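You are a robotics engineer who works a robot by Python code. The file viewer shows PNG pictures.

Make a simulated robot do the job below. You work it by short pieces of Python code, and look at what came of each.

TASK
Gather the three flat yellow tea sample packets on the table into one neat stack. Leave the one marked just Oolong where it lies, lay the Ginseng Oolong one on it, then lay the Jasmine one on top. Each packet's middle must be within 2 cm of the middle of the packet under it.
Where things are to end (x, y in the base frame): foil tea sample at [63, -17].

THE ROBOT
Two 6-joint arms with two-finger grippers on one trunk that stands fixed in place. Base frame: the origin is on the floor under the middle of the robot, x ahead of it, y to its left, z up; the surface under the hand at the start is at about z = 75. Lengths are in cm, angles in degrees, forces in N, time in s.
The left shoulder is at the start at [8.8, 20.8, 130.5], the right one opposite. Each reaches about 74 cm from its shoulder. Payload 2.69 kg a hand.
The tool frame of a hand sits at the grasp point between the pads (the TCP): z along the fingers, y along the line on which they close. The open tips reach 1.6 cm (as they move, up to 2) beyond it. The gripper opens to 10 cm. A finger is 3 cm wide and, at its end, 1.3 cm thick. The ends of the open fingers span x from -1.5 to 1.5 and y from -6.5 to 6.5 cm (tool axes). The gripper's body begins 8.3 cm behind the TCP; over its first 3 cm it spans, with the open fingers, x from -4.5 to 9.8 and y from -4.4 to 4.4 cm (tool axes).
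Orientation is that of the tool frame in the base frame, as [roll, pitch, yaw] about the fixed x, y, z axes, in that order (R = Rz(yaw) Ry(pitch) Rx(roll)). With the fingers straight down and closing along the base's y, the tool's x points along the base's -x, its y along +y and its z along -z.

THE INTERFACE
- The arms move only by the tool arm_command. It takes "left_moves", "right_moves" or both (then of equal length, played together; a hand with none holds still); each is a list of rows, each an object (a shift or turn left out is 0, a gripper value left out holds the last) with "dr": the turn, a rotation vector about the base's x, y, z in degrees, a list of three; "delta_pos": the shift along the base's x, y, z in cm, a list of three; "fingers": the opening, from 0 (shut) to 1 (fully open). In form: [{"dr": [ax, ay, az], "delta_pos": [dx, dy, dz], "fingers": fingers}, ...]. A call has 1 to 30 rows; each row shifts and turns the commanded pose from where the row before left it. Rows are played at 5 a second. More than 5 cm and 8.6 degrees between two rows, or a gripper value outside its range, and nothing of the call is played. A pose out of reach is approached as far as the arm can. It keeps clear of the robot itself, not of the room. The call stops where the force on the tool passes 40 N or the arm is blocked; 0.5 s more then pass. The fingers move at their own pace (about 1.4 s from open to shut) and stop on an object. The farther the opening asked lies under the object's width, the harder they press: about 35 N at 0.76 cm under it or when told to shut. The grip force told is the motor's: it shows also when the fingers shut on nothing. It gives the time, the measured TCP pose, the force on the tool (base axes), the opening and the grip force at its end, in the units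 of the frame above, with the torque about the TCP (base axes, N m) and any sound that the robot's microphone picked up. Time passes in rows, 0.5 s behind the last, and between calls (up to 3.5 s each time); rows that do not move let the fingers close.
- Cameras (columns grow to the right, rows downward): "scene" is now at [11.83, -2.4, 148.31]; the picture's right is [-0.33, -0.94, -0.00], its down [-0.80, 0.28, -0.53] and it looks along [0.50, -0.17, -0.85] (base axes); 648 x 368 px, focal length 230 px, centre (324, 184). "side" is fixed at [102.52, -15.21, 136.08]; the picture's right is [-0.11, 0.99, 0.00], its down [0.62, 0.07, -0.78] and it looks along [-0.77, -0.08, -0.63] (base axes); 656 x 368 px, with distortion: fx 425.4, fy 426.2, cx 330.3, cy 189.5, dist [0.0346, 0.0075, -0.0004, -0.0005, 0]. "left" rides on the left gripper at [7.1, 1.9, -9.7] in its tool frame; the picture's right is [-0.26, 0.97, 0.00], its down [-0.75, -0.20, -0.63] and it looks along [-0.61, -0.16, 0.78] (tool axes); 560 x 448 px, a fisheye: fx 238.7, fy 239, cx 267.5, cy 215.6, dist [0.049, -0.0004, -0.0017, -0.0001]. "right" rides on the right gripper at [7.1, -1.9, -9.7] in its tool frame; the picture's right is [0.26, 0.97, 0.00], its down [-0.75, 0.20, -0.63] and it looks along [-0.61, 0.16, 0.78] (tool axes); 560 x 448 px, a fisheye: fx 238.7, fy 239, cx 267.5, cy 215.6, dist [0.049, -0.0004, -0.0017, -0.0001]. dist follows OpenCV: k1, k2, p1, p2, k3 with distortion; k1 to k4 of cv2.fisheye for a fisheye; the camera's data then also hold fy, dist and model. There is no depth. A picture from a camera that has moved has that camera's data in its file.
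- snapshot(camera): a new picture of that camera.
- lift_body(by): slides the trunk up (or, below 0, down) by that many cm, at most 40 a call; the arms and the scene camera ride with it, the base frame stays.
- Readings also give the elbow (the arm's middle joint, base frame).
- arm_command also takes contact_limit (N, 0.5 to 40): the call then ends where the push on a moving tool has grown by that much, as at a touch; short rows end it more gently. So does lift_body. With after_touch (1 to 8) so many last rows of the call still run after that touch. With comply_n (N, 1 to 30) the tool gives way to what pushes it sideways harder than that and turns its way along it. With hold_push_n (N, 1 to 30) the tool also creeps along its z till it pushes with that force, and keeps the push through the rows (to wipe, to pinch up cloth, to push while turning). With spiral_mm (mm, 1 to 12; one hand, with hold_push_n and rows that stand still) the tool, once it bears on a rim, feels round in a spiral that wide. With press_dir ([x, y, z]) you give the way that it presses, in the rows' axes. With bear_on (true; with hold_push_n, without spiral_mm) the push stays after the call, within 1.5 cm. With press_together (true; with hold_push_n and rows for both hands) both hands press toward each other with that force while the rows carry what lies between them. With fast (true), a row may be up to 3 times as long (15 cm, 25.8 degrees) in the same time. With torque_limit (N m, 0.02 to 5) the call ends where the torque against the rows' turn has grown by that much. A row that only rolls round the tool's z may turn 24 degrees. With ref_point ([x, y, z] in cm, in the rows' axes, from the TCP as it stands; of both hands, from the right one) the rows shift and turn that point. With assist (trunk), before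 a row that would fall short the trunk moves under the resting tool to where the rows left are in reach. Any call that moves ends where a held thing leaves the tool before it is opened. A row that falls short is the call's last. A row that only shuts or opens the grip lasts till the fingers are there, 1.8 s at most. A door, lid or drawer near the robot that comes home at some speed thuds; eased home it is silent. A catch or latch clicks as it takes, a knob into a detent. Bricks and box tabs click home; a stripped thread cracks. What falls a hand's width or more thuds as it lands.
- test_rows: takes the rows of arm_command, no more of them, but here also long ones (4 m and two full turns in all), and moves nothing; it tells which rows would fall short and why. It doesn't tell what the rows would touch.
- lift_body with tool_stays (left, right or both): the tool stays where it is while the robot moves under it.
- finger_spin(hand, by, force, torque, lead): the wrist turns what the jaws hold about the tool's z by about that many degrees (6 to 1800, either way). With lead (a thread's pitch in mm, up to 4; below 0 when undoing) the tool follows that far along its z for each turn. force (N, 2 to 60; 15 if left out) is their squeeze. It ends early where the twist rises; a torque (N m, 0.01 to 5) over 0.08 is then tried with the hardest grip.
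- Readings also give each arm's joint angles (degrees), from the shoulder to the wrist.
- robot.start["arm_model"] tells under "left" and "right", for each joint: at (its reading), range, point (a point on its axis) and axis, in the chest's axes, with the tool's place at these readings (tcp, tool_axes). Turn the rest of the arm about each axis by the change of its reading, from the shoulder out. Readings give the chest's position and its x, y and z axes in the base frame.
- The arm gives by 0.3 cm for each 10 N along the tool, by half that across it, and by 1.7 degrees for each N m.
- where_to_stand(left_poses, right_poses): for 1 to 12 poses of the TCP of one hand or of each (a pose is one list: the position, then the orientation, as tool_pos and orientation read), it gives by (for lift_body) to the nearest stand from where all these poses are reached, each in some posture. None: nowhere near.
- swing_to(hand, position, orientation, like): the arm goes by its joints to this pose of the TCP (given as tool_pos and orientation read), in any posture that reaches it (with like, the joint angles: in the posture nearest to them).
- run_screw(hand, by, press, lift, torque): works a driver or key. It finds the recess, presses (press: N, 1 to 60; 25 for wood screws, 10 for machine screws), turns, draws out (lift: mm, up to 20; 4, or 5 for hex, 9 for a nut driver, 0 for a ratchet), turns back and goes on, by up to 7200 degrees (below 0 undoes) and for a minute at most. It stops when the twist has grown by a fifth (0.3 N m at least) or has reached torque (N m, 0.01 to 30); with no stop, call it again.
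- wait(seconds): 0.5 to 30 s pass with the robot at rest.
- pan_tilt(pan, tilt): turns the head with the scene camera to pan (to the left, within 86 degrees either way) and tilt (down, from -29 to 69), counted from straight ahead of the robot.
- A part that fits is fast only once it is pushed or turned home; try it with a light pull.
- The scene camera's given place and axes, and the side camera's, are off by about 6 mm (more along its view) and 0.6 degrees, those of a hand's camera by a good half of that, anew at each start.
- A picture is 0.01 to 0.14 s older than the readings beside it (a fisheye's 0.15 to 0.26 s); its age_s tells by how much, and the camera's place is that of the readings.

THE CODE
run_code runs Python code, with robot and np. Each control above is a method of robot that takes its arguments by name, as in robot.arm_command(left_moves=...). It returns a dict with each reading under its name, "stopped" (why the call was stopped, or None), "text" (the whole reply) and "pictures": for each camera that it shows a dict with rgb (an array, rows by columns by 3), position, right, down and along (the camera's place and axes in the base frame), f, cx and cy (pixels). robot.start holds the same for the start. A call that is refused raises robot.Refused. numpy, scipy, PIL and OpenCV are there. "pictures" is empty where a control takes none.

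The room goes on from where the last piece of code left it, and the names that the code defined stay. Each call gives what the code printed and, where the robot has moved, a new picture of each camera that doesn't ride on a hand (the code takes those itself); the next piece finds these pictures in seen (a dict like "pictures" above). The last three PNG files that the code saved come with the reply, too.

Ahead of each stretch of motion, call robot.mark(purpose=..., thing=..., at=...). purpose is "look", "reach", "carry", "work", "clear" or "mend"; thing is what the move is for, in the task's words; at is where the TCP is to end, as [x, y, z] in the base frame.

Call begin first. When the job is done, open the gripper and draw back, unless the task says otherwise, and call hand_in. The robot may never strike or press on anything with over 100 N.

Request:
begin()

```text
The code runs in /workdir/runs/start0.
time_s: 0.0
left_tool_pos: [54.34, -3.7, 104.41]
left_orientation: [-180.0, 0.0, -180.0]
left_ft_force: [-0.1, -0.3, -0.4]
left_wrist_torque: [-0.01, -0.01, 0.04]
left_grip_width: 9.99
left_grasp_force: 0.0
left_joint angles: [75.4, -19.2, 0.0, 34.5, 5.6, -102.7, 36.5]
left_elbow: [31.81, 5.46, 122.51]
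right_tool_pos: [31.2, -34.24, 102.71]
right_orientation: [180.0, 0.0, 180.0]
right_ft_force: [0.5, -0.2, 0.1]
right_wrist_torque: [0.0, 0.01, -0.05]
right_grip_width: 10.0
right_grasp_force: 0.1
right_joint angles: [6.5, 65.5, 0.0, 116.1, -109.5, 106.2, -153.4]
right_elbow: [12.37, -47.28, 117.36]
trunk travel left (down, up): [-84.9, 9.1]
chest position: [0.11, -0.1, 129.01]
chest axes: [[1.0, 0.0002, -0.0002], [-0.0002, 1.0, 0.0002], [0.0002, -0.0002, 1.0]]
head pan, tilt: [-19.2, 57.9]
at 0 s; pictures: scene, side
```

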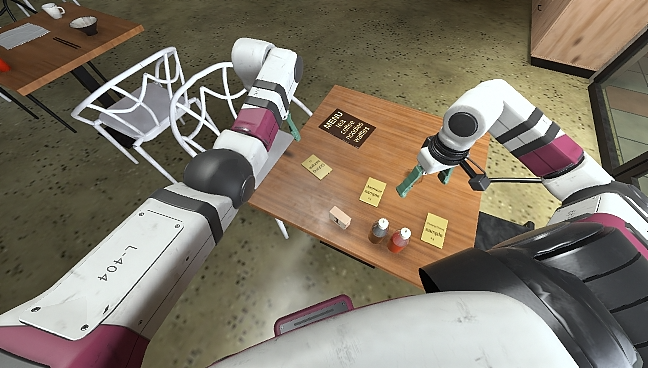

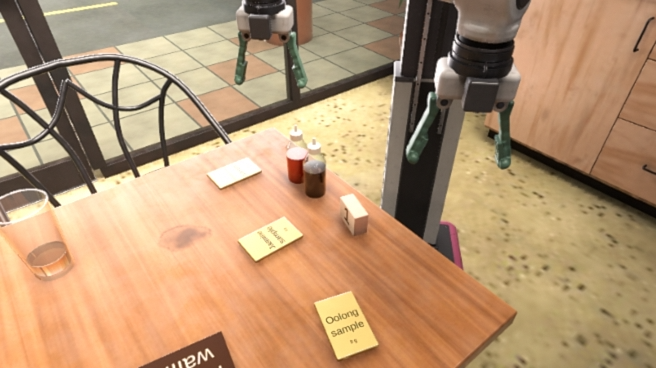

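```python
from PIL import Image
import cv2
S=robot.start
print(S.keys())
for k,v in S['pictures'].items(): print(k,{a:b for a,b in v.items() if a!='rgb'})
print(S['arm_model'])
def up(rgb,box,s,name):
    im=Image.fromarray(rgb).crop(box); im=im.resize((im.width*s,im.height*s),Image.LANCZOS); im.save(name)
up(S['pictures']['scene']['rgb'],(280,120,490,280),6,'a.png')
up(S['pictures']['side']['rgb'],(180,110,420,368),5,'b.png')
r=robot.snapshot(camera='right'); l=robot.snapshot(camera='left')
print(r['text'])
Image.fromarray(np.hstack([l['pictures']['left']['rgb'],r['pictures']['right']['rgb']])).save('c.png')
```

```text
dict_keys(['stopped', 'text', 'time_s', 'left_tool_pos', 'left_orientation', 'left_ft_force', 'left_wrist_torque', 'left_grip_width', 'left_grasp_force', 'left_joint angles', 'left_elbow', 'right_tool_pos', 'right_orientation', 'right_ft_force', 'right_wrist_torque', 'right_grip_width', 'right_grasp_force', 'right_joint angles', 'right_elbow', 'trunk travel left (down, up)', 'chest position', 'chest axes', 'head pan, tilt', 'pictures', 'arm_model'])
scene {'position': array([ 11.83,  -2.4 , 148.31]), 'right': array([-3.290e-01, -9.443e-01, -2.000e-04]), 'down': array([-0.7999,  0.2788, -0.5314]), 'along': array([ 0.5019, -0.1747, -0.8471]), 'f': 230.4, 'cx': 324.0, 'cy': 184.0, 'age_s': 0.024}
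right {'position': array([ 24.07, -36.17, 112.55]), 'right': array([-2.585e-01,  9.660e-01,  5.000e-04]), 'down': array([0.7503, 0.2005, 0.63  ]), 'along': array([ 0.6084,  0.1632, -0.7767]), 'f': 238.7, 'cx': 267.5, 'cy': 215.6, 'fy': 239.0, 'dist': array([ 0.049 , -0.0004, -0.0017, -0.0001]), 'model': 'fisheye', 'age_s': 0.176}
left {'position': array([ 47.46,  -1.95, 114.06]), 'right': array([ 2.582e-01,  9.661e-01, -6.000e-04]), 'down': array([ 0.7499, -0.2001,  0.6305]), 'along': array([ 0.609 , -0.1633, -0.7762]), 'f': 238.7, 'cx': 267.5, 'cy': 215.6, 'fy': 239.0, 'dist': array([ 0.049 , -0.0004, -0.0017, -0.0001]), 'model': 'fisheye', 'age_s': 0.256}
side {'position': array([102.52, -15.21, 136.08]), 'right': array([-0.109,  0.994,  0.   ]), 'down': array([ 0.6236,  0.0684, -0.7787]), 'along': array([-0.7741, -0.0849, -0.6273]), 'f': 425.4, 'cx': 330.3, 'cy': 189.5, 'fy': 426.2, 'dist': array([ 0.0346,  0.0075, -0.0004, -0.0005,  0.    ]), 'model': 'radial', 'age_s': 0.022}
{'left': {'at': [75.41, -19.18, 0.0, 34.52, 5.61, -102.7, 36.48], 'range': [[-66.0, 170.0], [-23.0, 147.0], [0.0, 0.0], [2.0, 144.0], [-164.0, 164.0], [-115.0, 115.0], [-172.0, 172.0]], 'point': [[6.98, 14.83, 0.0], [8.82, 20.83, 1.36], [15.54, 16.46, -1.82], [31.93, 5.47, -6.7], [38.48, 0.97, -7.72], [54.42, -3.73, -4.2], [54.42, -3.73, -9.7]], 'axis': [[0.0, -0.9554, -0.2953], [0.2518, -0.2858, 0.9246], [0.0, 0.0, 0.0], [-0.5738, -0.8134, -0.0951], [-0.7848, 0.5794, -0.22], [-0.594, -0.8045, 0.0002], [-0.0001, 0.0003, 1.0]], 'slides': [False, False, False, False, False, False, False], 'tcp': [54.42, -3.73, -24.7], 'tool_axes': [[-1.0, -0.0008, -0.0001], [-0.0008, 1.0, -0.0003], [0.0001, -0.0003, -1.0]]}, 'right': {'at': [6.54, 65.48, 0.0, 116.12, -109.53, 106.17, -153.4], 'range': [[-66.0, 170.0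], [-23.0, 147.0], [0.0, 0.0], [2.0, 144.0], [-164.0, 164.0], [-115.0, 115.0], [-172.0, 172.0]], 'point': [[6.98, -14.77, 0.01], [7.2, -21.19, 0.02], [7.85, -29.03, -3.52], [12.11, -47.24, -11.49], [19.97, -46.2, -10.27], [31.17, -34.23, -5.81], [31.17, -34.23, -11.31]], 'axis': [[0.0, -0.9553, 0.2957], [-0.9935, -0.0337, -0.109], [0.0, 0.0, 0.0], [-0.0852, -0.4162, 0.9053], [0.8586, 0.4302, 0.2786], [-0.4479, 0.8941, -0.0003], [0.0003, -0.0002, -1.0]], 'slides': [False, False, False, False, False, False, False], 'tcp': [31.17, -34.24, -26.31], 'tool_axes': [[-1.0, -0.0002, -0.0003], [-0.0002, 1.0, -0.0002], [0.0003, -0.0002, -1.0]]}}
taken
at 0 s; pictures: a.png, b.png, c.png
```

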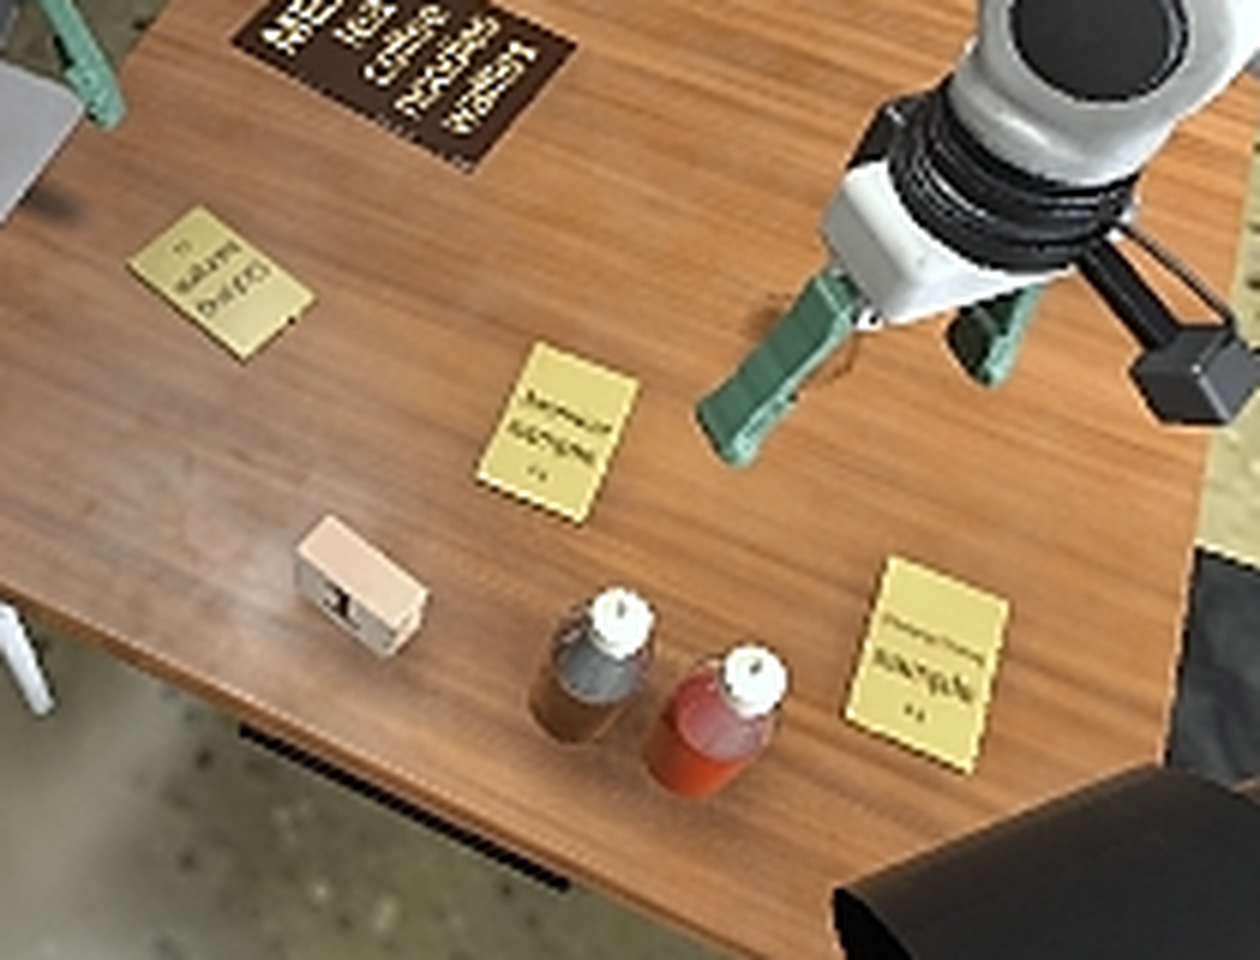

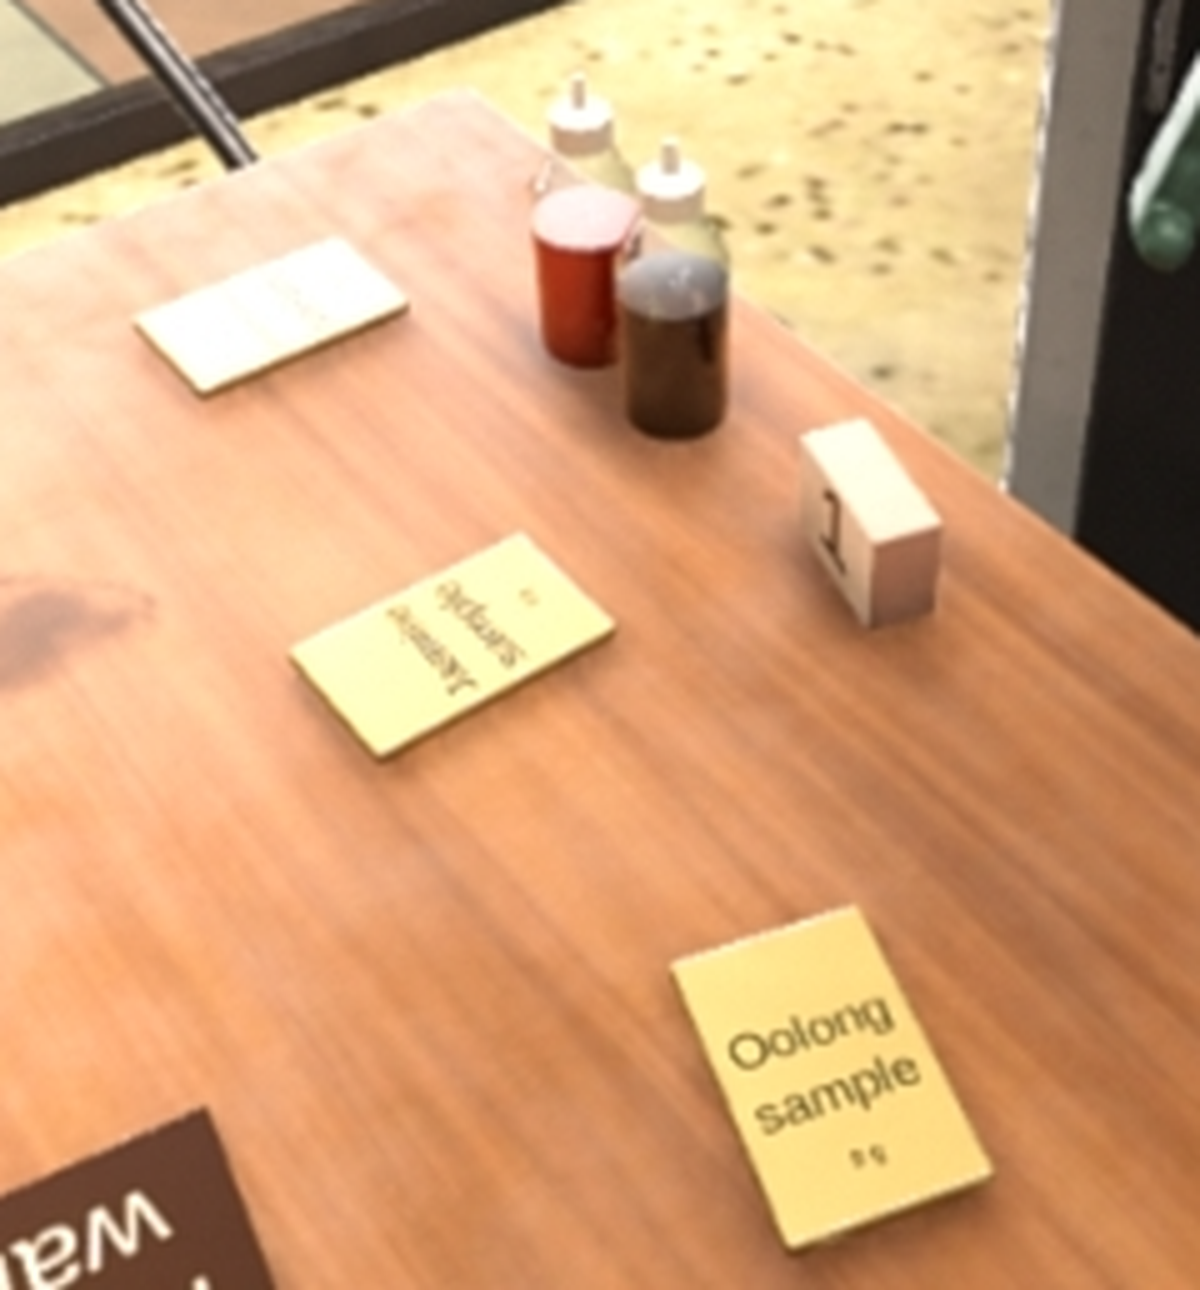

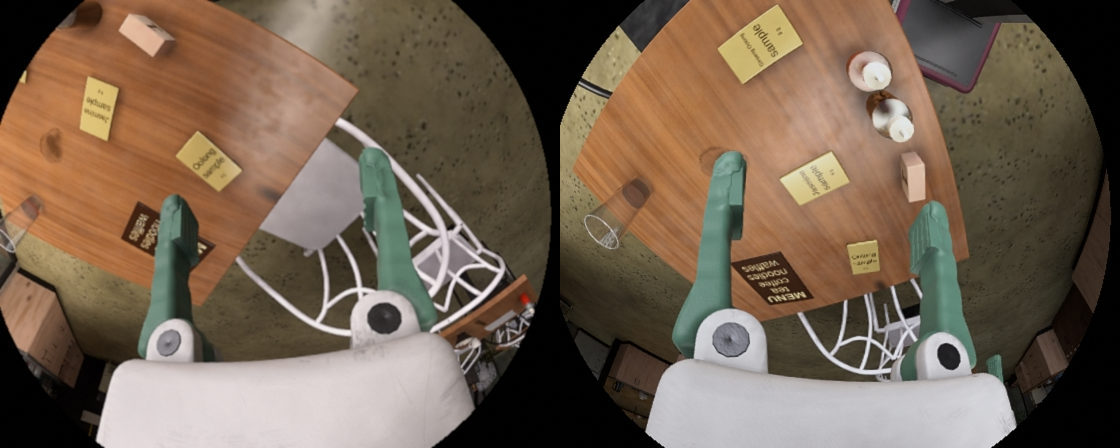

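```python
from scipy.spatial.transform import Rotation as Rot
from scipy.optimize import least_squares
P0=dict(S['pictures']); P0['left']=l['pictures']['left']; P0['right']=r['pictures']['right']
def Km(c): return np.array([[c['f'],0,c['cx']],[0,c.get('fy',c['f']),c['cy']],[0,0,1.]])
def Rm(c): return np.array([c['right'],c['down'],c['along']],float)
def rays(c,uv):
    uv=np.array(uv,float).reshape(-1,1,2)
    m=c.get('model')
    if m=='fisheye': n=cv2.fisheye.undistortPoints(uv,Km(c),np.array(c['dist'],float))
    elif m=='radial': n=cv2.undistortPoints(uv,Km(c),np.array(c['dist'],float))
    else: n=cv2.undistortPoints(uv,Km(c),None)
    n=n.reshape(-1,2); d=np.c_[n,np.ones(len(n))]@Rm(c)
    return d/np.linalg.norm(d,axis=1)[:,None]
def onz(c,uv,z):
    d=rays(c,uv); p=np.array(c['position'],float); return p+d*((z-p[2])/d[:,2])[:,None]
def proj(c,X):
    X=(np.array(X,float).reshape(-1,3)-c['position'])@Rm(c).T
    m=c.get('model'); z=np.zeros(3)
    if m=='fisheye': return cv2.fisheye.projectPoints(X.reshape(-1,1,3),z,z,Km(c),np.array(c['dist'],float))[0].reshape(-1,2)
    return cv2.projectPoints(X,z,z,Km(c),np.array(c['dist'],float) if m else None)[0].reshape(-1,2)
def tri(obs):
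    A=np.zeros((3,3));b=np.zeros(3)
    for c,uv in obs:
        d=rays(c,uv)[0];M=np.eye(3)-np.outer(d,d);A+=M;b+=M@c['position']
    return np.linalg.solve(A,b)
sc=lambda pts:[(280+(x+.5)/6-.5,120+(y+.5)/6-.5) for x,y in pts]
sd=lambda pts:[(180+(x+.5)/5-.5,110+(y+.5)/5-.5) for x,y in pts]
# order: label TL,TR,BR,BL
C={'O':{'scene':sc([(317,296),(244,361),(126,263),(199,205)]),'side':sd([(671,966),(855,904),(993,1171),(790,1248)])},
'J':{'scene':sc([(538,341),(640,380),(582,522),(474,479)]),'side':sd([(379,756),(290,654),(522,532),(616,624)])},
'G':{'scene':sc([(889,555),(1011,602),(971,772),(843,716)]),'side':sd([(204,391),(135,321),(336,236),(408,303)])}}
for k,v in C.items():
    print(k)
    T=np.array([tri([(P0['scene'],v['scene'][i]),(P0['side'],v['side'][i])]) for i in range(4)])
    print(T.round(2),T.mean(0))
    for cam in v:
        X=onz(P0[cam],v[cam],75.4); print(cam,X.mean(0).round(2),np.linalg.norm(X-np.roll(X,-1,0),axis=1).round(2), np.degrees(np.arctan2(*((X[0]+X[1]-X[2]-X[3])[[1,0]]))))
up(P0['right']['rgb'],(140,0,380,290),4,'a.png')
up(P0['left']['rgb'],(60,60,260,210),6,'b.png')
```

```text
O
[[ 59.57 -22.56  76.79]
 [ 56.4  -16.61  76.82]
 [ 65.97 -11.76  76.95]
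 [ 69.08 -17.69  76.88]] [ 62.75314894 -17.15365382  76.85994577]
scene [ 63.8  -17.32  75.4 ] [ 6.89 11.01  6.8  10.93] -153.4973302631707
side [ 61.75 -17.33  75.4 ] [ 6.88 10.95  6.87 10.91] -152.67881673824576
J
[[ 51.75 -34.39  76.92]
 [ 47.08 -39.05  76.93]
 [ 39.45 -31.43  77.07]
 [ 44.11 -26.77  76.91]] [ 45.59732209 -32.91152908  76.95640969]
scene [ 46.31 -33.32  75.4 ] [ 6.74 10.97  6.74 11.06] -45.259858889920814
side [ 44.   -33.62  75.4 ] [ 6.8  11.12  6.92 11.03] -44.27655632116135
G
[[ 31.91 -47.1   76.99]
 [ 27.2  -51.88  76.97]
 [ 19.78 -44.26  77.16]
 [ 24.57 -39.6   77.05]] [ 25.86692555 -45.71190781  77.0418414 ]
scene [ 26.17 -46.24  75.4 ] [ 6.87 10.85  6.82 10.69] -45.88356520740346
side [ 23.44 -47.01  75.4 ] [ 6.85 11.03  7.12 10.81] -44.22315304512167
at 0 s; pictures: a.png, b.png
```

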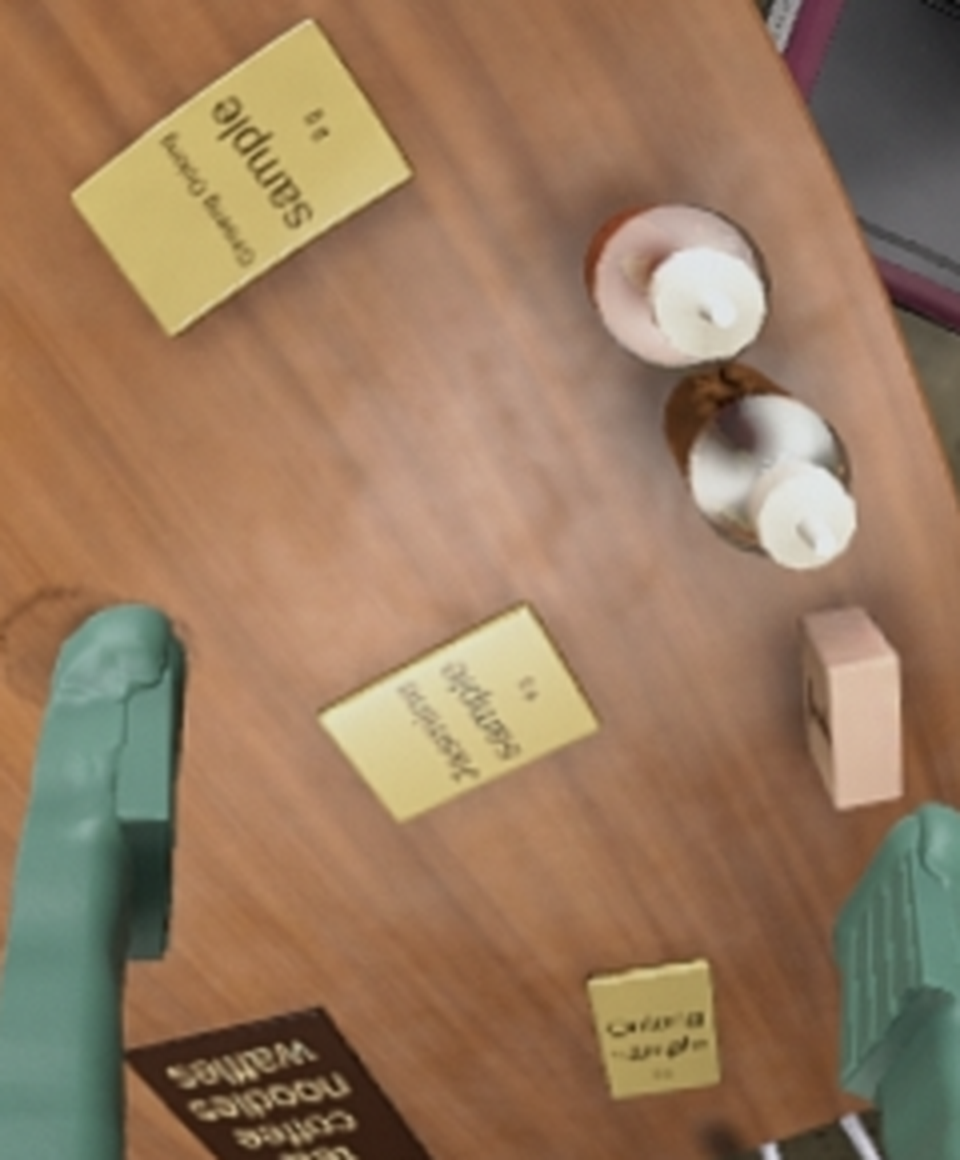

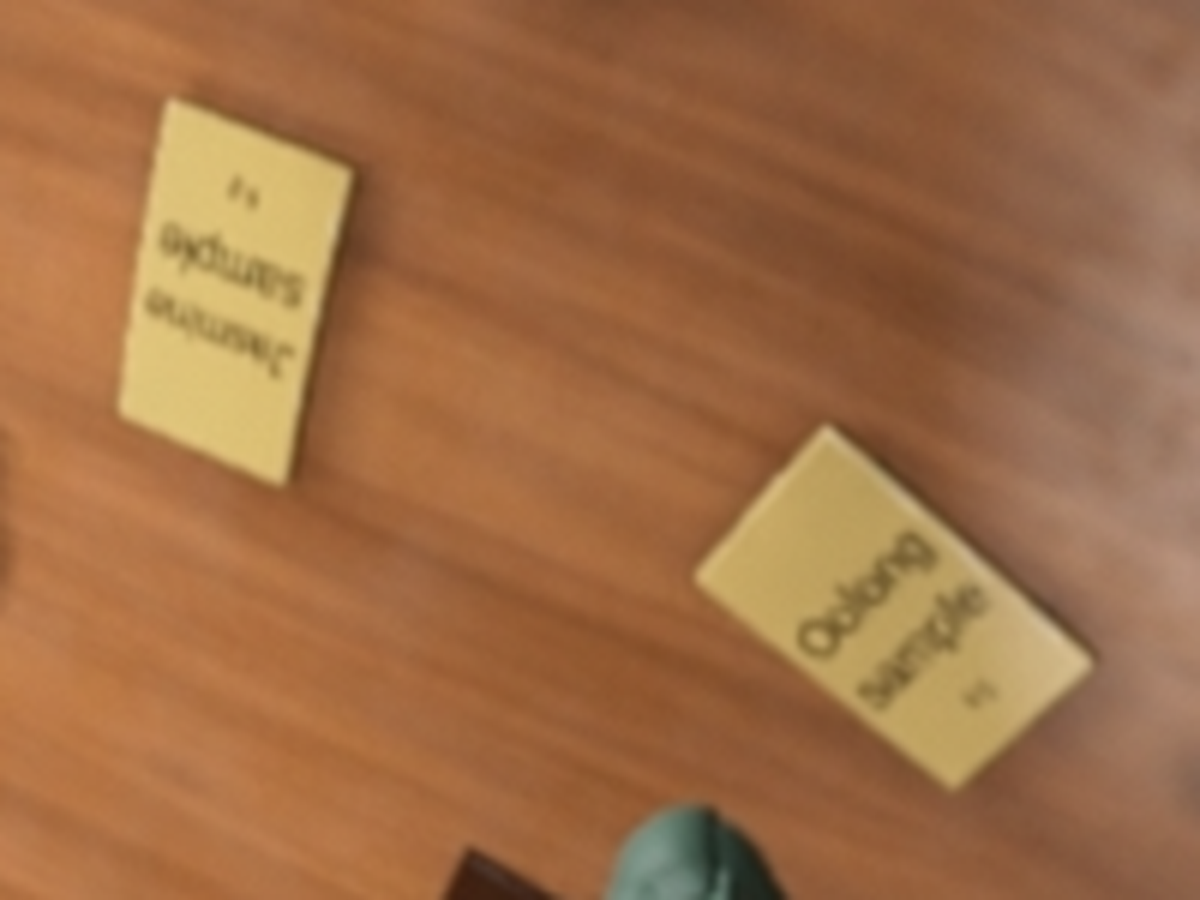

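```python
rt=lambda pts:[(140+(x+.5)/4-.5,(y+.5)/4-.5) for x,y in pts]
lf=lambda pts:[(60+(x+.5)/6-.5,60+(y+.5)/6-.5) for x,y in pts]
C['G']['right']=rt([(172,336),(72,197),(310,18),(413,175)])
C['J']['right']=rt([(400,823),(319,716),(526,603),(600,724)])
C['O']['right']=rt([(587,977),(708,959),(720,1086),(612,1099)])
C['J']['left']=lf([(287,489),(117,413),(167,97),(354,168)])
C['O']['left']=lf([(692,577),(827,424),(1096,662),(952,793)])
def rect(x,y,a,z,L,W):
    u=np.array([np.cos(np.radians(a)),np.sin(np.radians(a)),0]);v=np.array([-u[1],u[0],0]);c=np.array([x,y,z])
    return np.array([c+u*L/2+v*W/2,c+u*L/2-v*W/2,c-u*L/2-v*W/2,c-u*L/2+v*W/2])
def adj(c,e):
    c=dict(c);R=Rm(c); c['position']=np.array(c['position'])+e[:3]@R
    R2=Rot.from_rotvec(e[3:],degrees=True).as_matrix()@R
    c['right'],c['down'],c['along']=R2;return c
cams=['scene','side','left','right']
def res(p):
    out=[]
    z,L,W=p[9:12]
    for i,k in enumerate('OJG'):
        X=rect(*p[3*i:3*i+3],z,L,W)
        for cam,uv in C[k].items():
            j=cams.index(cam); out+=list(((proj(adj(P0[cam],p[12+6*j:18+6*j]),X)-uv)/0.5).ravel())
    for j in range(4):
        s=1 if j<2 else .55
        out+=list(p[12+6*j:18+6*j]/(np.array([.4,.4,.7,.4,.4,.4])*s))
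    return np.array(out)
p=np.r_[63,-17,-153,45.6,-33,-45,26,-45.7,-45,76,10.8,6.7,np.zeros(24)]
f=least_squares(res,p);print(f.x.round(2),f.cost,np.sqrt(np.diag(np.linalg.inv(f.jac.T@f.jac)))[:12].round(2))
E={c:f.x[12+6*j:18+6*j] for j,c in enumerate(cams)}
A0={c:adj(P0[c],E[c]) for c in cams}
print('red tip',tri([(A0['scene'],sc([(758,662)])),(A0['side'],sd([(577,75)])),(A0['right'],rt([(722,318)]))]))
print('brown tip',tri([(A0['scene'],sc([(622,604)])),(A0['side'],sd([(671,143)])),(A0['right'],rt([(822,548)]))]))
print('block',tri([(A0['scene'],sc([(360,570)])),(A0['side'],sd([(870,480)]))]))
print('glass',onz(A0['side'],[(52,264)],75.5), tri([(A0['side'],[(20,207)]),(A0['right'],[(42,231)])]))
up(P0['side']['rgb'],(305,285,390,368),12,'a.png')
up(P0['side']['rgb'],(230,205,310,270),12,'b.png')
```

```text
[ 6.2770e+01 -1.7120e+01 -1.5275e+02  4.5510e+01 -3.3100e+01 -4.4950e+01
  2.5520e+01 -4.6140e+01 -4.5110e+01  7.5710e+01  1.0760e+01  6.7700e+00
  8.0000e-02  1.1000e-01 -2.4000e-01  3.4000e-01 -5.0000e-02  2.3000e-01
  8.0000e-02  1.4000e-01  2.4000e-01  5.1000e-01 -4.0000e-02 -1.0000e-02
  3.0000e-02 -5.0000e-02 -2.9000e-01 -2.0000e-02  6.0000e-02 -3.5000e-01
 -1.0000e-01  9.0000e-02  2.0000e-01 -3.4000e-01  1.3000e-01  2.8000e-01] 21.037887517885203 [0.25 0.18 0.29 0.21 0.2  0.3  0.23 0.26 0.31 0.32 0.08 0.05]
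red tip [ 25.35811591 -30.90834445  89.15791767]
brown tip [ 29.96002977 -26.33202911  89.07015371]
block [ 39.04590313 -17.39436017  79.83135317]
glass [[ 55.99635506 -71.01091426  75.5       ]] [ 56.22895403 -70.01575691  89.60847796]
at 0 s; pictures: a.png, b.png
```

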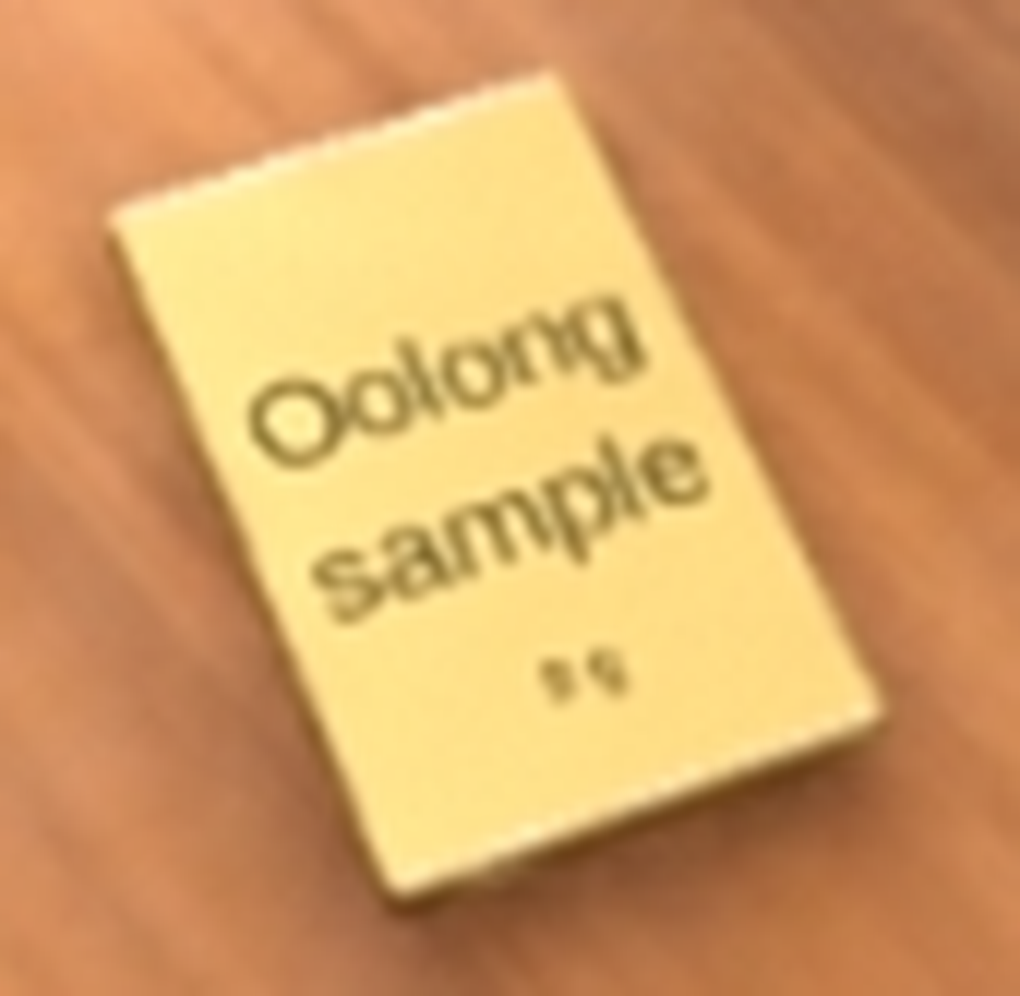

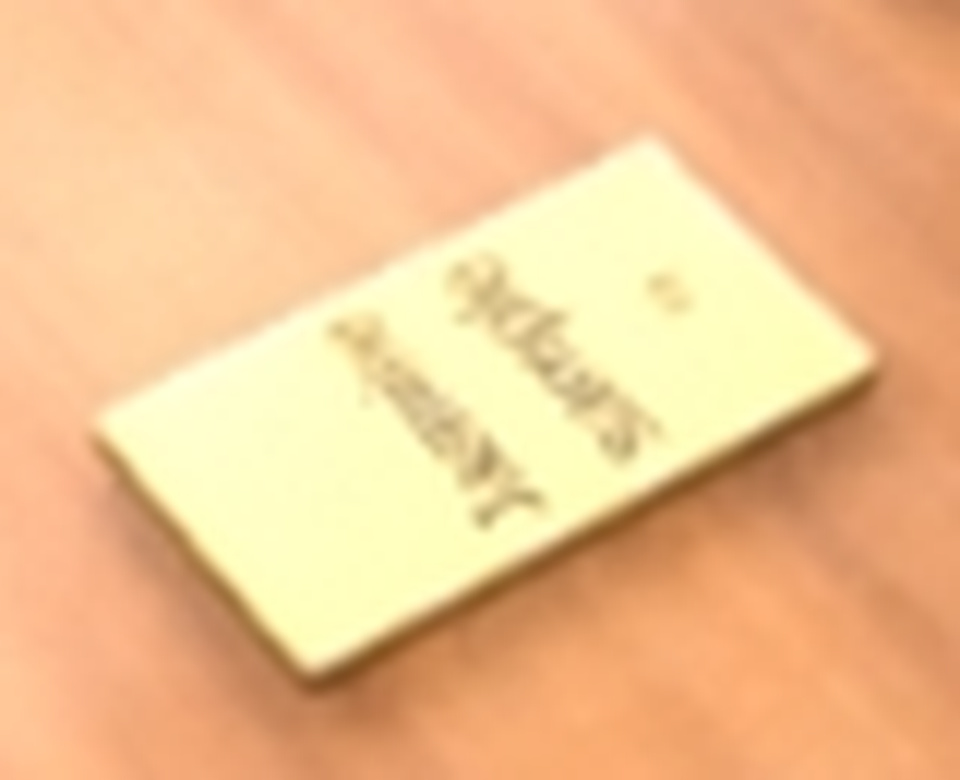

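```python
np.set_printoptions(suppress=True,precision=2)
def Rtool(head,lean=0):
    # head: direction of -x tool (away from the camera); lean: fingers tip forward along head
    return Rot.from_euler('z',head,degrees=True)*Rot.from_euler('y',-lean,degrees=True)*Rot.from_euler('xyz',[180,0,180],degrees=True)
def pose(p,head,lean=0): return list(map(float,p))+list(map(float,Rtool(head,lean).as_euler('xyz',degrees=True)))
print(Rtool(0,20).as_matrix())
for lean in (0,5,10,15,20,25):
    ps=[pose([25.5,-46.1,77],-45,lean),pose([45.5,-33.1,77],-45,lean),pose([62.8,-17.1,77.5],27.25,lean),pose([62.8,-17.1,83],27.25,lean),pose([25.5,-46.1,85],-45,lean)]
    print(lean,robot.where_to_stand(right_poses=ps)['text'])
    print('   only O',robot.where_to_stand(right_poses=ps[2:4])['text'])
```

```text
[[-0.94  0.    0.34]
 [ 0.    1.    0.  ]
 [-0.34  0.   -0.94]]
0 by: None
   only O by: None
5 by: None
   only O by: None
10 by: None
   only O by: None
15 by: None
   only O by: -30.0
20 by: None
   only O by: -30.0
25 by: None
   only O by: -30.0
at 0 s; pictures: scene, side
```

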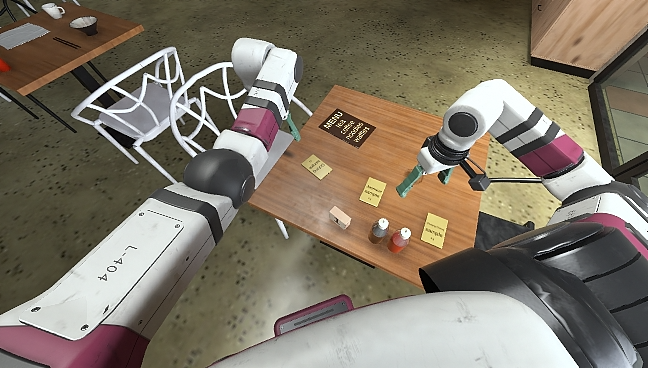

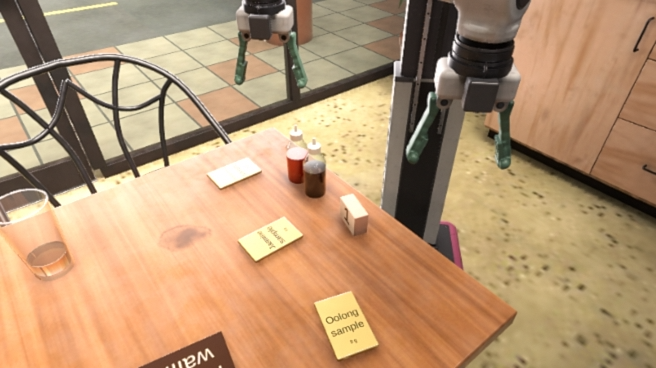

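```python
AM=S['arm_model']; CH=np.array(S['chest position'])
def fk(hand,q,dz=0):
    m=AM[hand];R=np.eye(3);t=np.zeros(3);pts=[]
    for i in range(7):
        a=np.array(m['axis'][i]);p=np.array(m['point'][i])
        pts.append(R@p+t)
        if np.linalg.norm(a)<.5: continue
        Ri=Rot.from_rotvec(a/np.linalg.norm(a)*np.radians(q[i]-m['at'][i])).as_matrix()
        t=R@(p-Ri@p)+t;R=R@Ri
    o=CH+[0,0,dz]
    return R@np.array(m['tcp'])+t+o,R@np.array(m['tool_axes']).T,np.array(pts)+o
idx=[0,1,3,4,5,6]
def ik(hand,p,R,dz,q0):
    rg=np.array(AM[hand]['range'])[idx]
    def full(x):
        q=np.zeros(7);q[idx]=x;return q
    def rs(x):
        t,Rr,_=fk(hand,full(x),dz)
        return np.r_[t-p,20*(Rot.from_matrix(Rr)*R.inv()).as_rotvec()]
    f=least_squares(rs,np.clip(np.array(q0)[idx],rg[:,0]+.01,rg[:,1]-.01),bounds=(rg[:,0],rg[:,1]),max_nfev=60)
    return full(f.x),np.linalg.norm(f.fun)
q0=np.array(S['right_joint angles'])
for lean in (15,25,35):
  for dz in (-10,-15,-20,-25,-30):
    print('lean',lean,'dz',dz);q=q0
    for n,p,h in (('G',[25.5,-46.1,77],-45),('J',[45.5,-33.1,77],-45),('O',[62.8,-17.1,77.5],27.25)):
        q,e=ik('right',np.array(p),Rtool(h,lean),dz,q)
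        print('  ',n,q.round(0),round(e,2),'elbow',fk('right',q,dz)[2][3].round(0),'wrist',fk('right',q,dz)[2][5].round(0))
```

```text
lean 15 dz -10
   G [ -25.   63.    0.  101. -132.   62. -127.] 0.0 elbow [  0. -47. 107.] wrist [ 22. -42.  97.]
   J [  16.   29.    0.   85. -162.   91. -134.] 0.0 elbow [ 18. -35.  96.] wrist [ 42. -29.  97.]
   O [  46.   11.    0.   44. -164.   71. -172.] 11.54 elbow [ 31. -24. 102.] wrist [ 54. -17.  99.]
lean 15 dz -15
   G [ -28.   76.    0.  108. -124.   60. -119.] 0.0 elbow [  2. -49. 108.] wrist [ 22. -42.  97.]
   J [  18.   33.    0.   92. -158.  100. -131.] 0.0 elbow [ 19. -36.  92.] wrist [ 42. -29.  97.]
   O [  47.   12.    0.   54. -164.   81. -172.] 10.69 elbow [ 31. -24.  97.] wrist [ 54. -17.  99.]
lean 15 dz -20
   G [ -36.   96.    0.  113. -114.   49. -108.] 0.0 elbow [  5. -50. 112.] wrist [ 22. -42.  97.]
   J [  22.   37.    0.   98. -153.  108. -128.] 0.0 elbow [ 21. -38.  89.] wrist [ 42. -29.  97.]
   O [  49.   14.    0.   61. -164.   90. -172.] 9.99 elbow [ 32. -24.  93.] wrist [ 54. -16.  98.]
lean 15 dz -25
   G [ -41.  116.    0.  116. -106.   41.  -98.] 2.05 elbow [ 11. -48. 114.] wrist [ 24. -41.  96.]
   J [ -55.  147.    0.  114.   -6.   -3. -172.] 7.38 elbow [ 22. -40. 119.] wrist [ 35. -36.  99.]
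   O [ -42.  147.    0.  117.  -63.  -16. -172.] 26.06 elbow [ 20. -39. 122.] wrist [ 31. -33. 102.]
lean 15 dz -30
   G [ -27.  114.    0.  117.  -99.   59. -102.] 4.56 elbow [ 10. -48. 109.] wrist [ 27. -39.  95.]
   J [ -47.  147.    0.  107.  -27.   13. -149.] 6.33 elbow [ 21. -39. 116.] wrist [ 36. -36.  98.]
   O [ -36.  147.    0.  118.  -61.  -12. -172.] 24.42 elbow [ 19. -38. 118.] wrist [ 31. -32.  99.]
lean 25 dz -10
   G [ -28.   61.    0.  109. -147.   59. -117.] 0.0 elbow [ -1. -46. 106.] wrist [ 19. -40.  96.]
   J [  11.   29.    0.   91. -164.   85. -133.] 1.82 elbow [ 16. -35.  95.] wrist [ 39. -29.  96.]
   O [  41.   11.    0.   52. -164.   65. -172.] 11.17 elbow [ 29. -24. 100.] wrist [ 52. -17.  98.]
lean 25 dz -15
   G [ -31.   74.    0.  116. -141.   60. -106.] 0.0 elbow [  0. -49. 107.] wrist [ 19. -40.  96.]
   J [  14.   32.    0.  100. -164.   96. -130.] 0.92 elbow [ 17. -36.  91.] wrist [ 39. -28.  96.]
   O [  41.   13.    0.   62. -164.   76. -172.] 10.3 elbow [ 29. -25.  95.] wrist [ 52. -17.  97.]
lean 25 dz -20
   G [ -37.   95.    0.  122. -134.   53.  -90.] 0.0 elbow [  5. -50. 111.] wrist [ 19. -40.  96.]
   J [  18.   34.    0.  107. -164.  107. -128.] 0.0 elbow [ 19. -37.  87.] wrist [ 39. -27.  96.]
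   O [  43.   14.    0.   70. -164.   84. -172.] 9.55 elbow [ 30. -25.  91.] wrist [ 52. -17.  97.]
lean 25 dz -25
   G [ -51.  133.    0.  130. -144.   38.  -46.] 1.18 elbow [ 17. -44. 118.] wrist [ 20. -39.  95.]
   J [ -56.  147.    0.  119.   -8.  -16. -172.] 7.65 elbow [ 22. -40. 119.] wrist [ 33. -35.  98.]
   O [ -44.  147.    0.  117.  -65.  -21. -172.] 24.83 elbow [ 20. -39. 122.] wrist [ 31. -33. 101.]
lean 25 dz -30
   G [ -38.  129.    0.  133. -128.   50.  -60.] 4.01 elbow [ 15. -45. 114.] wrist [ 21. -36.  93.]
   J [ -47.  147.    0.  107.  -39.    8. -140.] 7.17 elbow [ 21. -39. 116.] wrist [ 35. -36.  97.]
   O [ -38.  147.    0.  118.  -63.  -18. -172.] 23.03 elbow [ 19. -38. 118.] wrist [ 31. -32.  98.]
lean 35 dz -10
   G [ -31.   56.    0.  114. -164.   58. -110.] 0.0 elbow [ -3. -44. 105.] wrist [ 17. -38.  94.]
   J [   7.   31.    0.   96. -164.   78. -132.] 4.1 elbow [ 13. -36.  95.] wrist [ 37. -30.  96.]
   O [  35.   11.    0.   58. -164.   58. -172.] 11.01 elbow [ 27. -25.  98.] wrist [ 50. -18.  97.]
lean 35 dz -15
   G [ -34.   69.    0.  123. -158.   62.  -98.] 0.0 elbow [ -1. -48. 106.] wrist [ 17. -38.  94.]
   J [   9.   34.    0.  105. -164.   89. -129.] 3.19 elbow [ 15. -37.  91.] wrist [ 37. -29.  95.]
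   O [  36.   13.    0.   69. -164.   68. -172.] 10.09 elbow [ 27. -25.  93.] wrist [ 50. -18.  96.]
lean 35 dz -20
   G [ -37.   88.    0.  130. -152.   62.  -82.] 0.0 elbow [  3. -50. 109.] wrist [ 17. -38.  94.]
   J [  13.   36.    0.  112. -164.  100. -126.] 2.12 elbow [ 16. -38.  87.] wrist [ 37. -27.  95.]
   O [  38.   14.    0.   77. -164.   77. -172.] 9.27 elbow [ 28. -26.  89.] wrist [ 50. -18.  96.]
lean 35 dz -25
   G [ -48.  123.    0.  137. -155.   53.  -44.] 0.0 elbow [ 13. -47. 116.] wrist [ 17. -38.  94.]
   J [ -58.  147.    0.  123.  -10.  -29. -172.] 8.25 elbow [ 23. -40. 118.] wrist [ 31. -34.  96.]
   O [ -45.  147.    0.  116.  -66.  -26. -172.] 23.86 elbow [ 21. -39. 122.] wrist [ 30. -34. 101.]
lean 35 dz -30
   G [ -47.  140.    0.  144. -153.   58.  -28.] 2.45 elbow [ 19. -42. 115.] wrist [ 18. -35.  92.]
   J [ -46.  147.    0.  106.  -49.    5. -132.] 8.69 elbow [ 21. -39. 116.] wrist [ 35. -36.  97.]
   O [ -40.  147.    0.  117.  -64.  -23. -172.] 21.89 elbow [ 20. -39. 118.] wrist [ 31. -33.  98.]
at 0 s; pictures: none, as the robot has not moved
```

```python
rng=np.random.default_rng(0)
def allik(p,R,dz,hand='right'):
    sol=[];best=99
    seeds=[[a,b,0,c,d,e,g] for a,b,c in ((30,20,60),(-20,70,100)) for d,e in ((-130,80),(130,80),(0,-70),(0,40)) for g in (-100,100)]
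    for s in seeds:
        q,e=ik(hand,np.array(p,float),R,dz,s);best=min(best,e)
        if e<.05 and not any(np.abs(q-x).max()<2 for x in sol): sol.append(q)
    return sol,best
for lean in (0,10,20,30):
  for dz in (-5,-10,-15,-20):
    print('lean',lean,'dz',dz)
    for n,p,h in (('G',[25.5,-46.1,77],-45),('J',[45.5,-33.1,77],-45),('O',[62.8,-17.1,77.5],27.25)):
        for s in ([10,40,0,80,20,-70,30],):
            q,e=ik('right',np.array(p),Rtool(h,lean),dz,s)
            print('  ',n,q.round(0),round(e,2),'elbow',fk('right',q,dz)[2][3].round(0),'wrist',fk('right',q,dz)[2][5].round(0))
```

```text
lean 0 dz -5
   G [-16.  40.   0. 101.  39. -84.  47.] 0.0 elbow [  2. -40. 102.] wrist [ 26. -46.  98.]
   J [ 23.  14.   0.  68.  15. -91.  47.] 0.0 elbow [ 22. -27. 100.] wrist [ 46. -33.  98.]
   O [ 59.  -0.   0.  13.   7. -58. -15.] 5.71 elbow [ 34. -16. 111.] wrist [ 55. -18. 100.]
lean 0 dz -10
   G [-19.  49.   0. 112.  47. -86.  56.] 0.0 elbow [  1. -43. 101.] wrist [ 26. -46.  98.]
   J [  23.   16.    0.   81.   17. -103.   49.] 0.0 elbow [ 22. -28.  95.] wrist [ 46. -33.  98.]
   O [ 63.   1.   0.  13.   9. -66. -15.] 4.01 elbow [ 35. -16. 108.] wrist [ 57. -18.  99.]
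lean 0 dz -15
   G [-23.  63.   0. 121.  58. -83.  66.] 0.0 elbow [  1. -47. 102.] wrist [ 26. -46.  98.]
   J [  24.   19.    0.   90.   21. -113.   53.] 0.0 elbow [ 22. -30.  90.] wrist [ 46. -33.  98.]
   O [ 68.   2.   0.  14.  11. -74. -15.] 2.66 elbow [ 36. -16. 106.] wrist [ 59. -17.  99.]
lean 0 dz -20
   G [-32.  87.   0. 127.  70. -66.  76.] 0.0 elbow [  3. -50. 108.] wrist [ 26. -46.  98.]
   J [  24.   25.    0.   98.   30. -115.   58.] 2.53 elbow [ 22. -32.  86.] wrist [ 45. -35.  96.]
   O [ 73.   4.   0.  14.  13. -81. -15.] 1.66 elbow [ 36. -16. 103.] wrist [ 60. -17.  98.]
lean 10 dz -5
   G [-21.  35.   0. 106.  27. -77.  49.] 0.0 elbow [ -1. -38. 101.] wrist [ 23. -44.  97.]
   J [ 18.  10.   0.  76.   3. -86.  48.] 0.0 elbow [ 19. -26.  98.] wrist [ 43. -31.  97.]
   O [ 57.   1.   0.  14.  11. -52. -17.] 3.75 elbow [ 33. -17. 110.] wrist [ 55. -19.  99.]
lean 10 dz -10
   G [-24.  44.   0. 117.  33. -82.  57.] 0.0 elbow [ -1. -41. 100.] wrist [ 23. -44.  97.]
   J [ 18.  12.   0.  87.   5. -98.  48.] 0.0 elbow [ 19. -26.  93.] wrist [ 43. -31.  97.]
   O [ 62.   2.   0.  14.  13. -60. -17.] 1.92 elbow [ 35. -17. 108.] wrist [ 57. -19.  98.]
lean 10 dz -15
   G [-28.  58.   0. 127.  42. -81.  69.] 0.0 elbow [ -2. -45. 100.] wrist [ 23. -44.  97.]
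   J [  20.   14.    0.   96.    7. -109.   50.] 0.0 elbow [ 20. -27.  89.] wrist [ 43. -31.  97.]
   O [ 67.   3.   0.  15.  15. -68. -17.] 0.48 elbow [ 36. -17. 105.] wrist [ 59. -19.  98.]
lean 10 dz -20
   G [-39.  84.   0. 133.  51. -64.  86.] 0.0 elbow [  1. -50. 107.] wrist [ 23. -44.  97.]
   J [  22.   17.    0.  103.   10. -115.   52.] 1.37 elbow [ 21. -29.  85.] wrist [ 43. -31.  96.]
   O [ 64.   4.   0.  34.  14. -85. -15.] 0.0 elbow [ 35. -18.  99.] wrist [ 60. -19.  98.]
lean 20 dz -5
   G [-24.  29.   0. 108.  13. -69.  50.] 0.0 elbow [ -3. -35. 100.] wrist [ 21. -41.  96.]
   J [ 13.   5.   0.  79.  -9. -79.  49.] 0.0 elbow [ 17. -24.  97.] wrist [ 41. -28.  96.]
   O [ 55.   2.   0.  15.  16. -45. -22.] 2.0 elbow [ 33. -18. 110.] wrist [ 54. -20.  97.]
lean 20 dz -10
   G [-27.  37.   0. 119.  18. -76.  57.] 0.0 elbow [ -4. -38.  98.] wrist [ 21. -41.  96.]
   J [ 14.   6.   0.  90.  -8. -90.  47.] 0.0 elbow [ 17. -24.  92.] wrist [ 41. -28.  96.]
   O [ 60.   3.   0.  15.  18. -54. -21.] 0.0 elbow [ 34. -18. 107.] wrist [ 57. -20.  97.]
lean 20 dz -15
   G [-31.  49.   0. 129.  25. -80.  67.] 0.0 elbow [ -4. -42.  97.] wrist [ 21. -41.  96.]
   J [  16.    8.    0.  100.   -7. -102.   46.] 0.0 elbow [ 18. -25.  87.] wrist [ 41. -28.  96.]
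   O [ 51.   3.   0.  46.  14. -76. -16.] 0.0 elbow [ 32. -19.  98.] wrist [ 57. -20.  97.]
lean 20 dz -20
   G [-39.  71.   0. 137.  33. -73.  85.] 0.0 elbow [ -3. -48. 102.] wrist [ 21. -41.  96.]
   J [  20.   10.    0.  107.   -4. -113.   46.] 0.0 elbow [ 20. -26.  83.] wrist [ 41. -28.  96.]
   O [ 52.   4.   0.  57.  14. -87. -14.] 0.0 elbow [ 32. -20.  93.] wrist [ 57. -20.  97.]
lean 30 dz -5
   G [-28.  23.   0. 106.  -1. -58.  52.] 0.0 elbow [ -5. -32. 100.] wrist [ 18. -39.  95.]
   J [  9.   1.   0.  79. -22. -68.  52.] 0.0 elbow [ 15. -22.  96.] wrist [ 38. -26.  95.]
   O [ 53.   3.   0.  16.  24. -38. -29.] 0.56 elbow [ 32. -19. 109.] wrist [ 53. -22.  95.]
lean 30 dz -10
   G [-30.  29.   0. 119.   3. -68.  55.] 0.0 elbow [ -6. -34.  96.] wrist [ 18. -39.  95.]
   J [ 10.   1.   0.  91. -21. -80.  48.] 0.0 elbow [ 15. -22.  91.] wrist [ 38. -26.  95.]
   O [ 44.   3.   0.  46.  17. -59. -21.] 0.0 elbow [ 30. -20. 100.] wrist [ 54. -22.  95.]
lean 30 dz -15
   G [-33.  38.   0. 129.   8. -76.  62.] 0.0 elbow [ -6. -38.  94.] wrist [ 18. -39.  95.]
   J [ 12.   2.   0. 101. -20. -91.  44.] 0.0 elbow [ 16. -22.  86.] wrist [ 38. -26.  95.]
   O [ 42.   4.   0.  60.  16. -72. -17.] 0.0 elbow [ 29. -20.  94.] wrist [ 54. -22.  95.]
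lean 30 dz -20
   G [-37.  53.   0. 139.  15. -79.  75.] 0.0 elbow [ -6. -43.  95.] wrist [ 18. -39.  95.]
   J [  16.    4.    0.  109.  -18. -103.   42.] 0.0 elbow [ 18. -23.  82.] wrist [ 38. -26.  95.]
   O [ 43.   5.   0.  70.  16. -82. -15.] 0.0 elbow [ 30. -21.  90.] wrist [ 54. -22.  95.]
at 0 s; pictures: none, as the robot has not moved
```

```python
up(P0['side']['rgb'],(390,40,540,180),7,'a.png')
up(P0['right']['rgb'],(90,130,450,400),3,'b.png')
up(P0['side']['rgb'],(215,0,325,100),9,'c.png')
BOT=[np.array([25.36,-30.9,89.2]),np.array([29.96,-26.3,89.1])]
def segd(a,b,p):
    t=np.clip((p-a)@(b-a)/((b-a)@(b-a)),0,1);return np.linalg.norm(a+t*(b-a)-p)
def clr(q,dz):
    t,R,P=fk('right',q,dz);ch=[P[2],P[3],P[4],P[5],t]
    return np.array([min(segd(ch[i],ch[i+1],b) for b in BOT) for i in range(4)])
qg,e=ik('right',np.array([25.5,-46.1,90]),Rtool(-45,12),0,[10,40,0,80,20,-70,30]);print(qg,e)
for s in np.linspace(0,1,11):
    q=q0+(qg-q0)*s;t,R,P=fk('right',q);print(round(s,1),t,R[:,2],clr(q,0),segd(np.array(S['right_tool_pos']),np.array([25.5,-46.1,90]),t).round(1))
for n,p,h,dz in (('G',[25.5,-46.1,77],-45,0),('J',[45.5,-33.1,77],-45,0),('J',[45.5,-33.1,77],-45,-2),('O',[62.8,-17.1,77.5],27.25,-17),('O',[62.8,-17.1,77.5],27.25,-15)):
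    for lean in (12,15):
        q,e=ik('right',np.array(p),Rtool(h,lean),dz,qg);print(n,lean,dz,q,round(e,2),clr(q,dz))
```

```text
[-26.76  50.25   0.   123.7   34.82 -81.65  63.61] 2.2459959717231733e-14
0.0 [ 31.25 -34.36 102.69] [-0. -0. -1.] [35.29 33.73 33.08 15.12] 0.1
0.1 [ 32.71 -26.76 104.22] [ 0.12  0.39 -0.91] [34.89 32.7  32.27 15.38] 7.8
0.2 [ 34.49 -21.11 108.87] [ 0.25  0.69 -0.68] [34.62 31.79 31.52 20.93] 14.9
0.3 [ 37.18 -19.12 115.  ] [ 0.42  0.84 -0.35] [34.5  31.04 30.84 27.83] 20.4
0.4 [ 40.73 -21.38 120.25] [ 0.62  0.78 -0.06] [34.53 30.45 30.25 32.21] 23.7
0.5 [ 44.36 -27.19 122.39] [0.82 0.56 0.09] [34.71 30.05 29.73 32.3 ] 24.7
0.6 [ 46.73 -34.77 120.16] [0.96 0.26 0.06] [35.04 29.83 29.21 31.2 ] 23.4
0.7 [ 46.43 -41.89 113.79] [ 0.99 -0.03 -0.16] [35.52 29.81 28.57 29.6 ] 20.3
0.8 [ 42.6  -46.61 104.96] [ 0.85 -0.22 -0.49] [36.14 29.99 27.62 26.2 ] 16.7
0.9 [ 35.29 -47.93  96.2 ] [ 0.55 -0.25 -0.8 ] [36.88 30.36 26.21 20.52] 10.0
1.0 [ 25.5 -46.1  90. ] [ 0.15 -0.15 -0.98] [37.72 30.91 24.32 15.15] 0.0
G 12 0 [-17.78  28.18   0.    93.46  19.98 -67.24  44.02] 0.0 [29.3  21.93 14.76 13.36]
G 15 0 [-19.03  26.69   0.    94.06  16.22 -64.45  44.87] 0.0 [29.7  22.24 14.2  12.92]
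J 12 0 [ 18.83   8.11   0.    61.69  -0.4  -71.86  48.65] 0.0 [16.21 10.56  9.37 14.34]
J 15 0 [ 17.29   6.89   0.    63.04  -4.12 -69.74  49.8 ] 0.0 [16.39 10.57  8.92 13.62]
J 12 -2 [ 17.77   8.44   0.    68.22  -0.08 -77.34  48.33] 0.0 [14.52  9.21  8.25 14.34]
J 15 -2 [ 16.3    7.15   0.    69.47  -3.75 -75.16  49.13] 0.0 [14.81  9.29  7.88 13.62]
O 12 -17 [ 61.64   3.81   0.    31.12  13.74 -78.32 -15.65] 0.0 [15.02 15.05 17.8  31.03]
O 15 -17 [ 56.78   3.77   0.    40.72  13.52 -80.31 -15.26] 0.0 [12.67 12.67 16.14 30.06]
O 12 -15 [ 66.98   3.61   0.    14.84  15.46 -67.31 -17.9 ] 0.06 [19.29 19.21 19.99 30.96]
O 15 -15 [ 57.96   3.47   0.    33.55  13.79 -74.37 -16.31] 0.0 [14.84 14.84 17.08 30.06]
at 0 s; pictures: a.png, b.png, c.png
```

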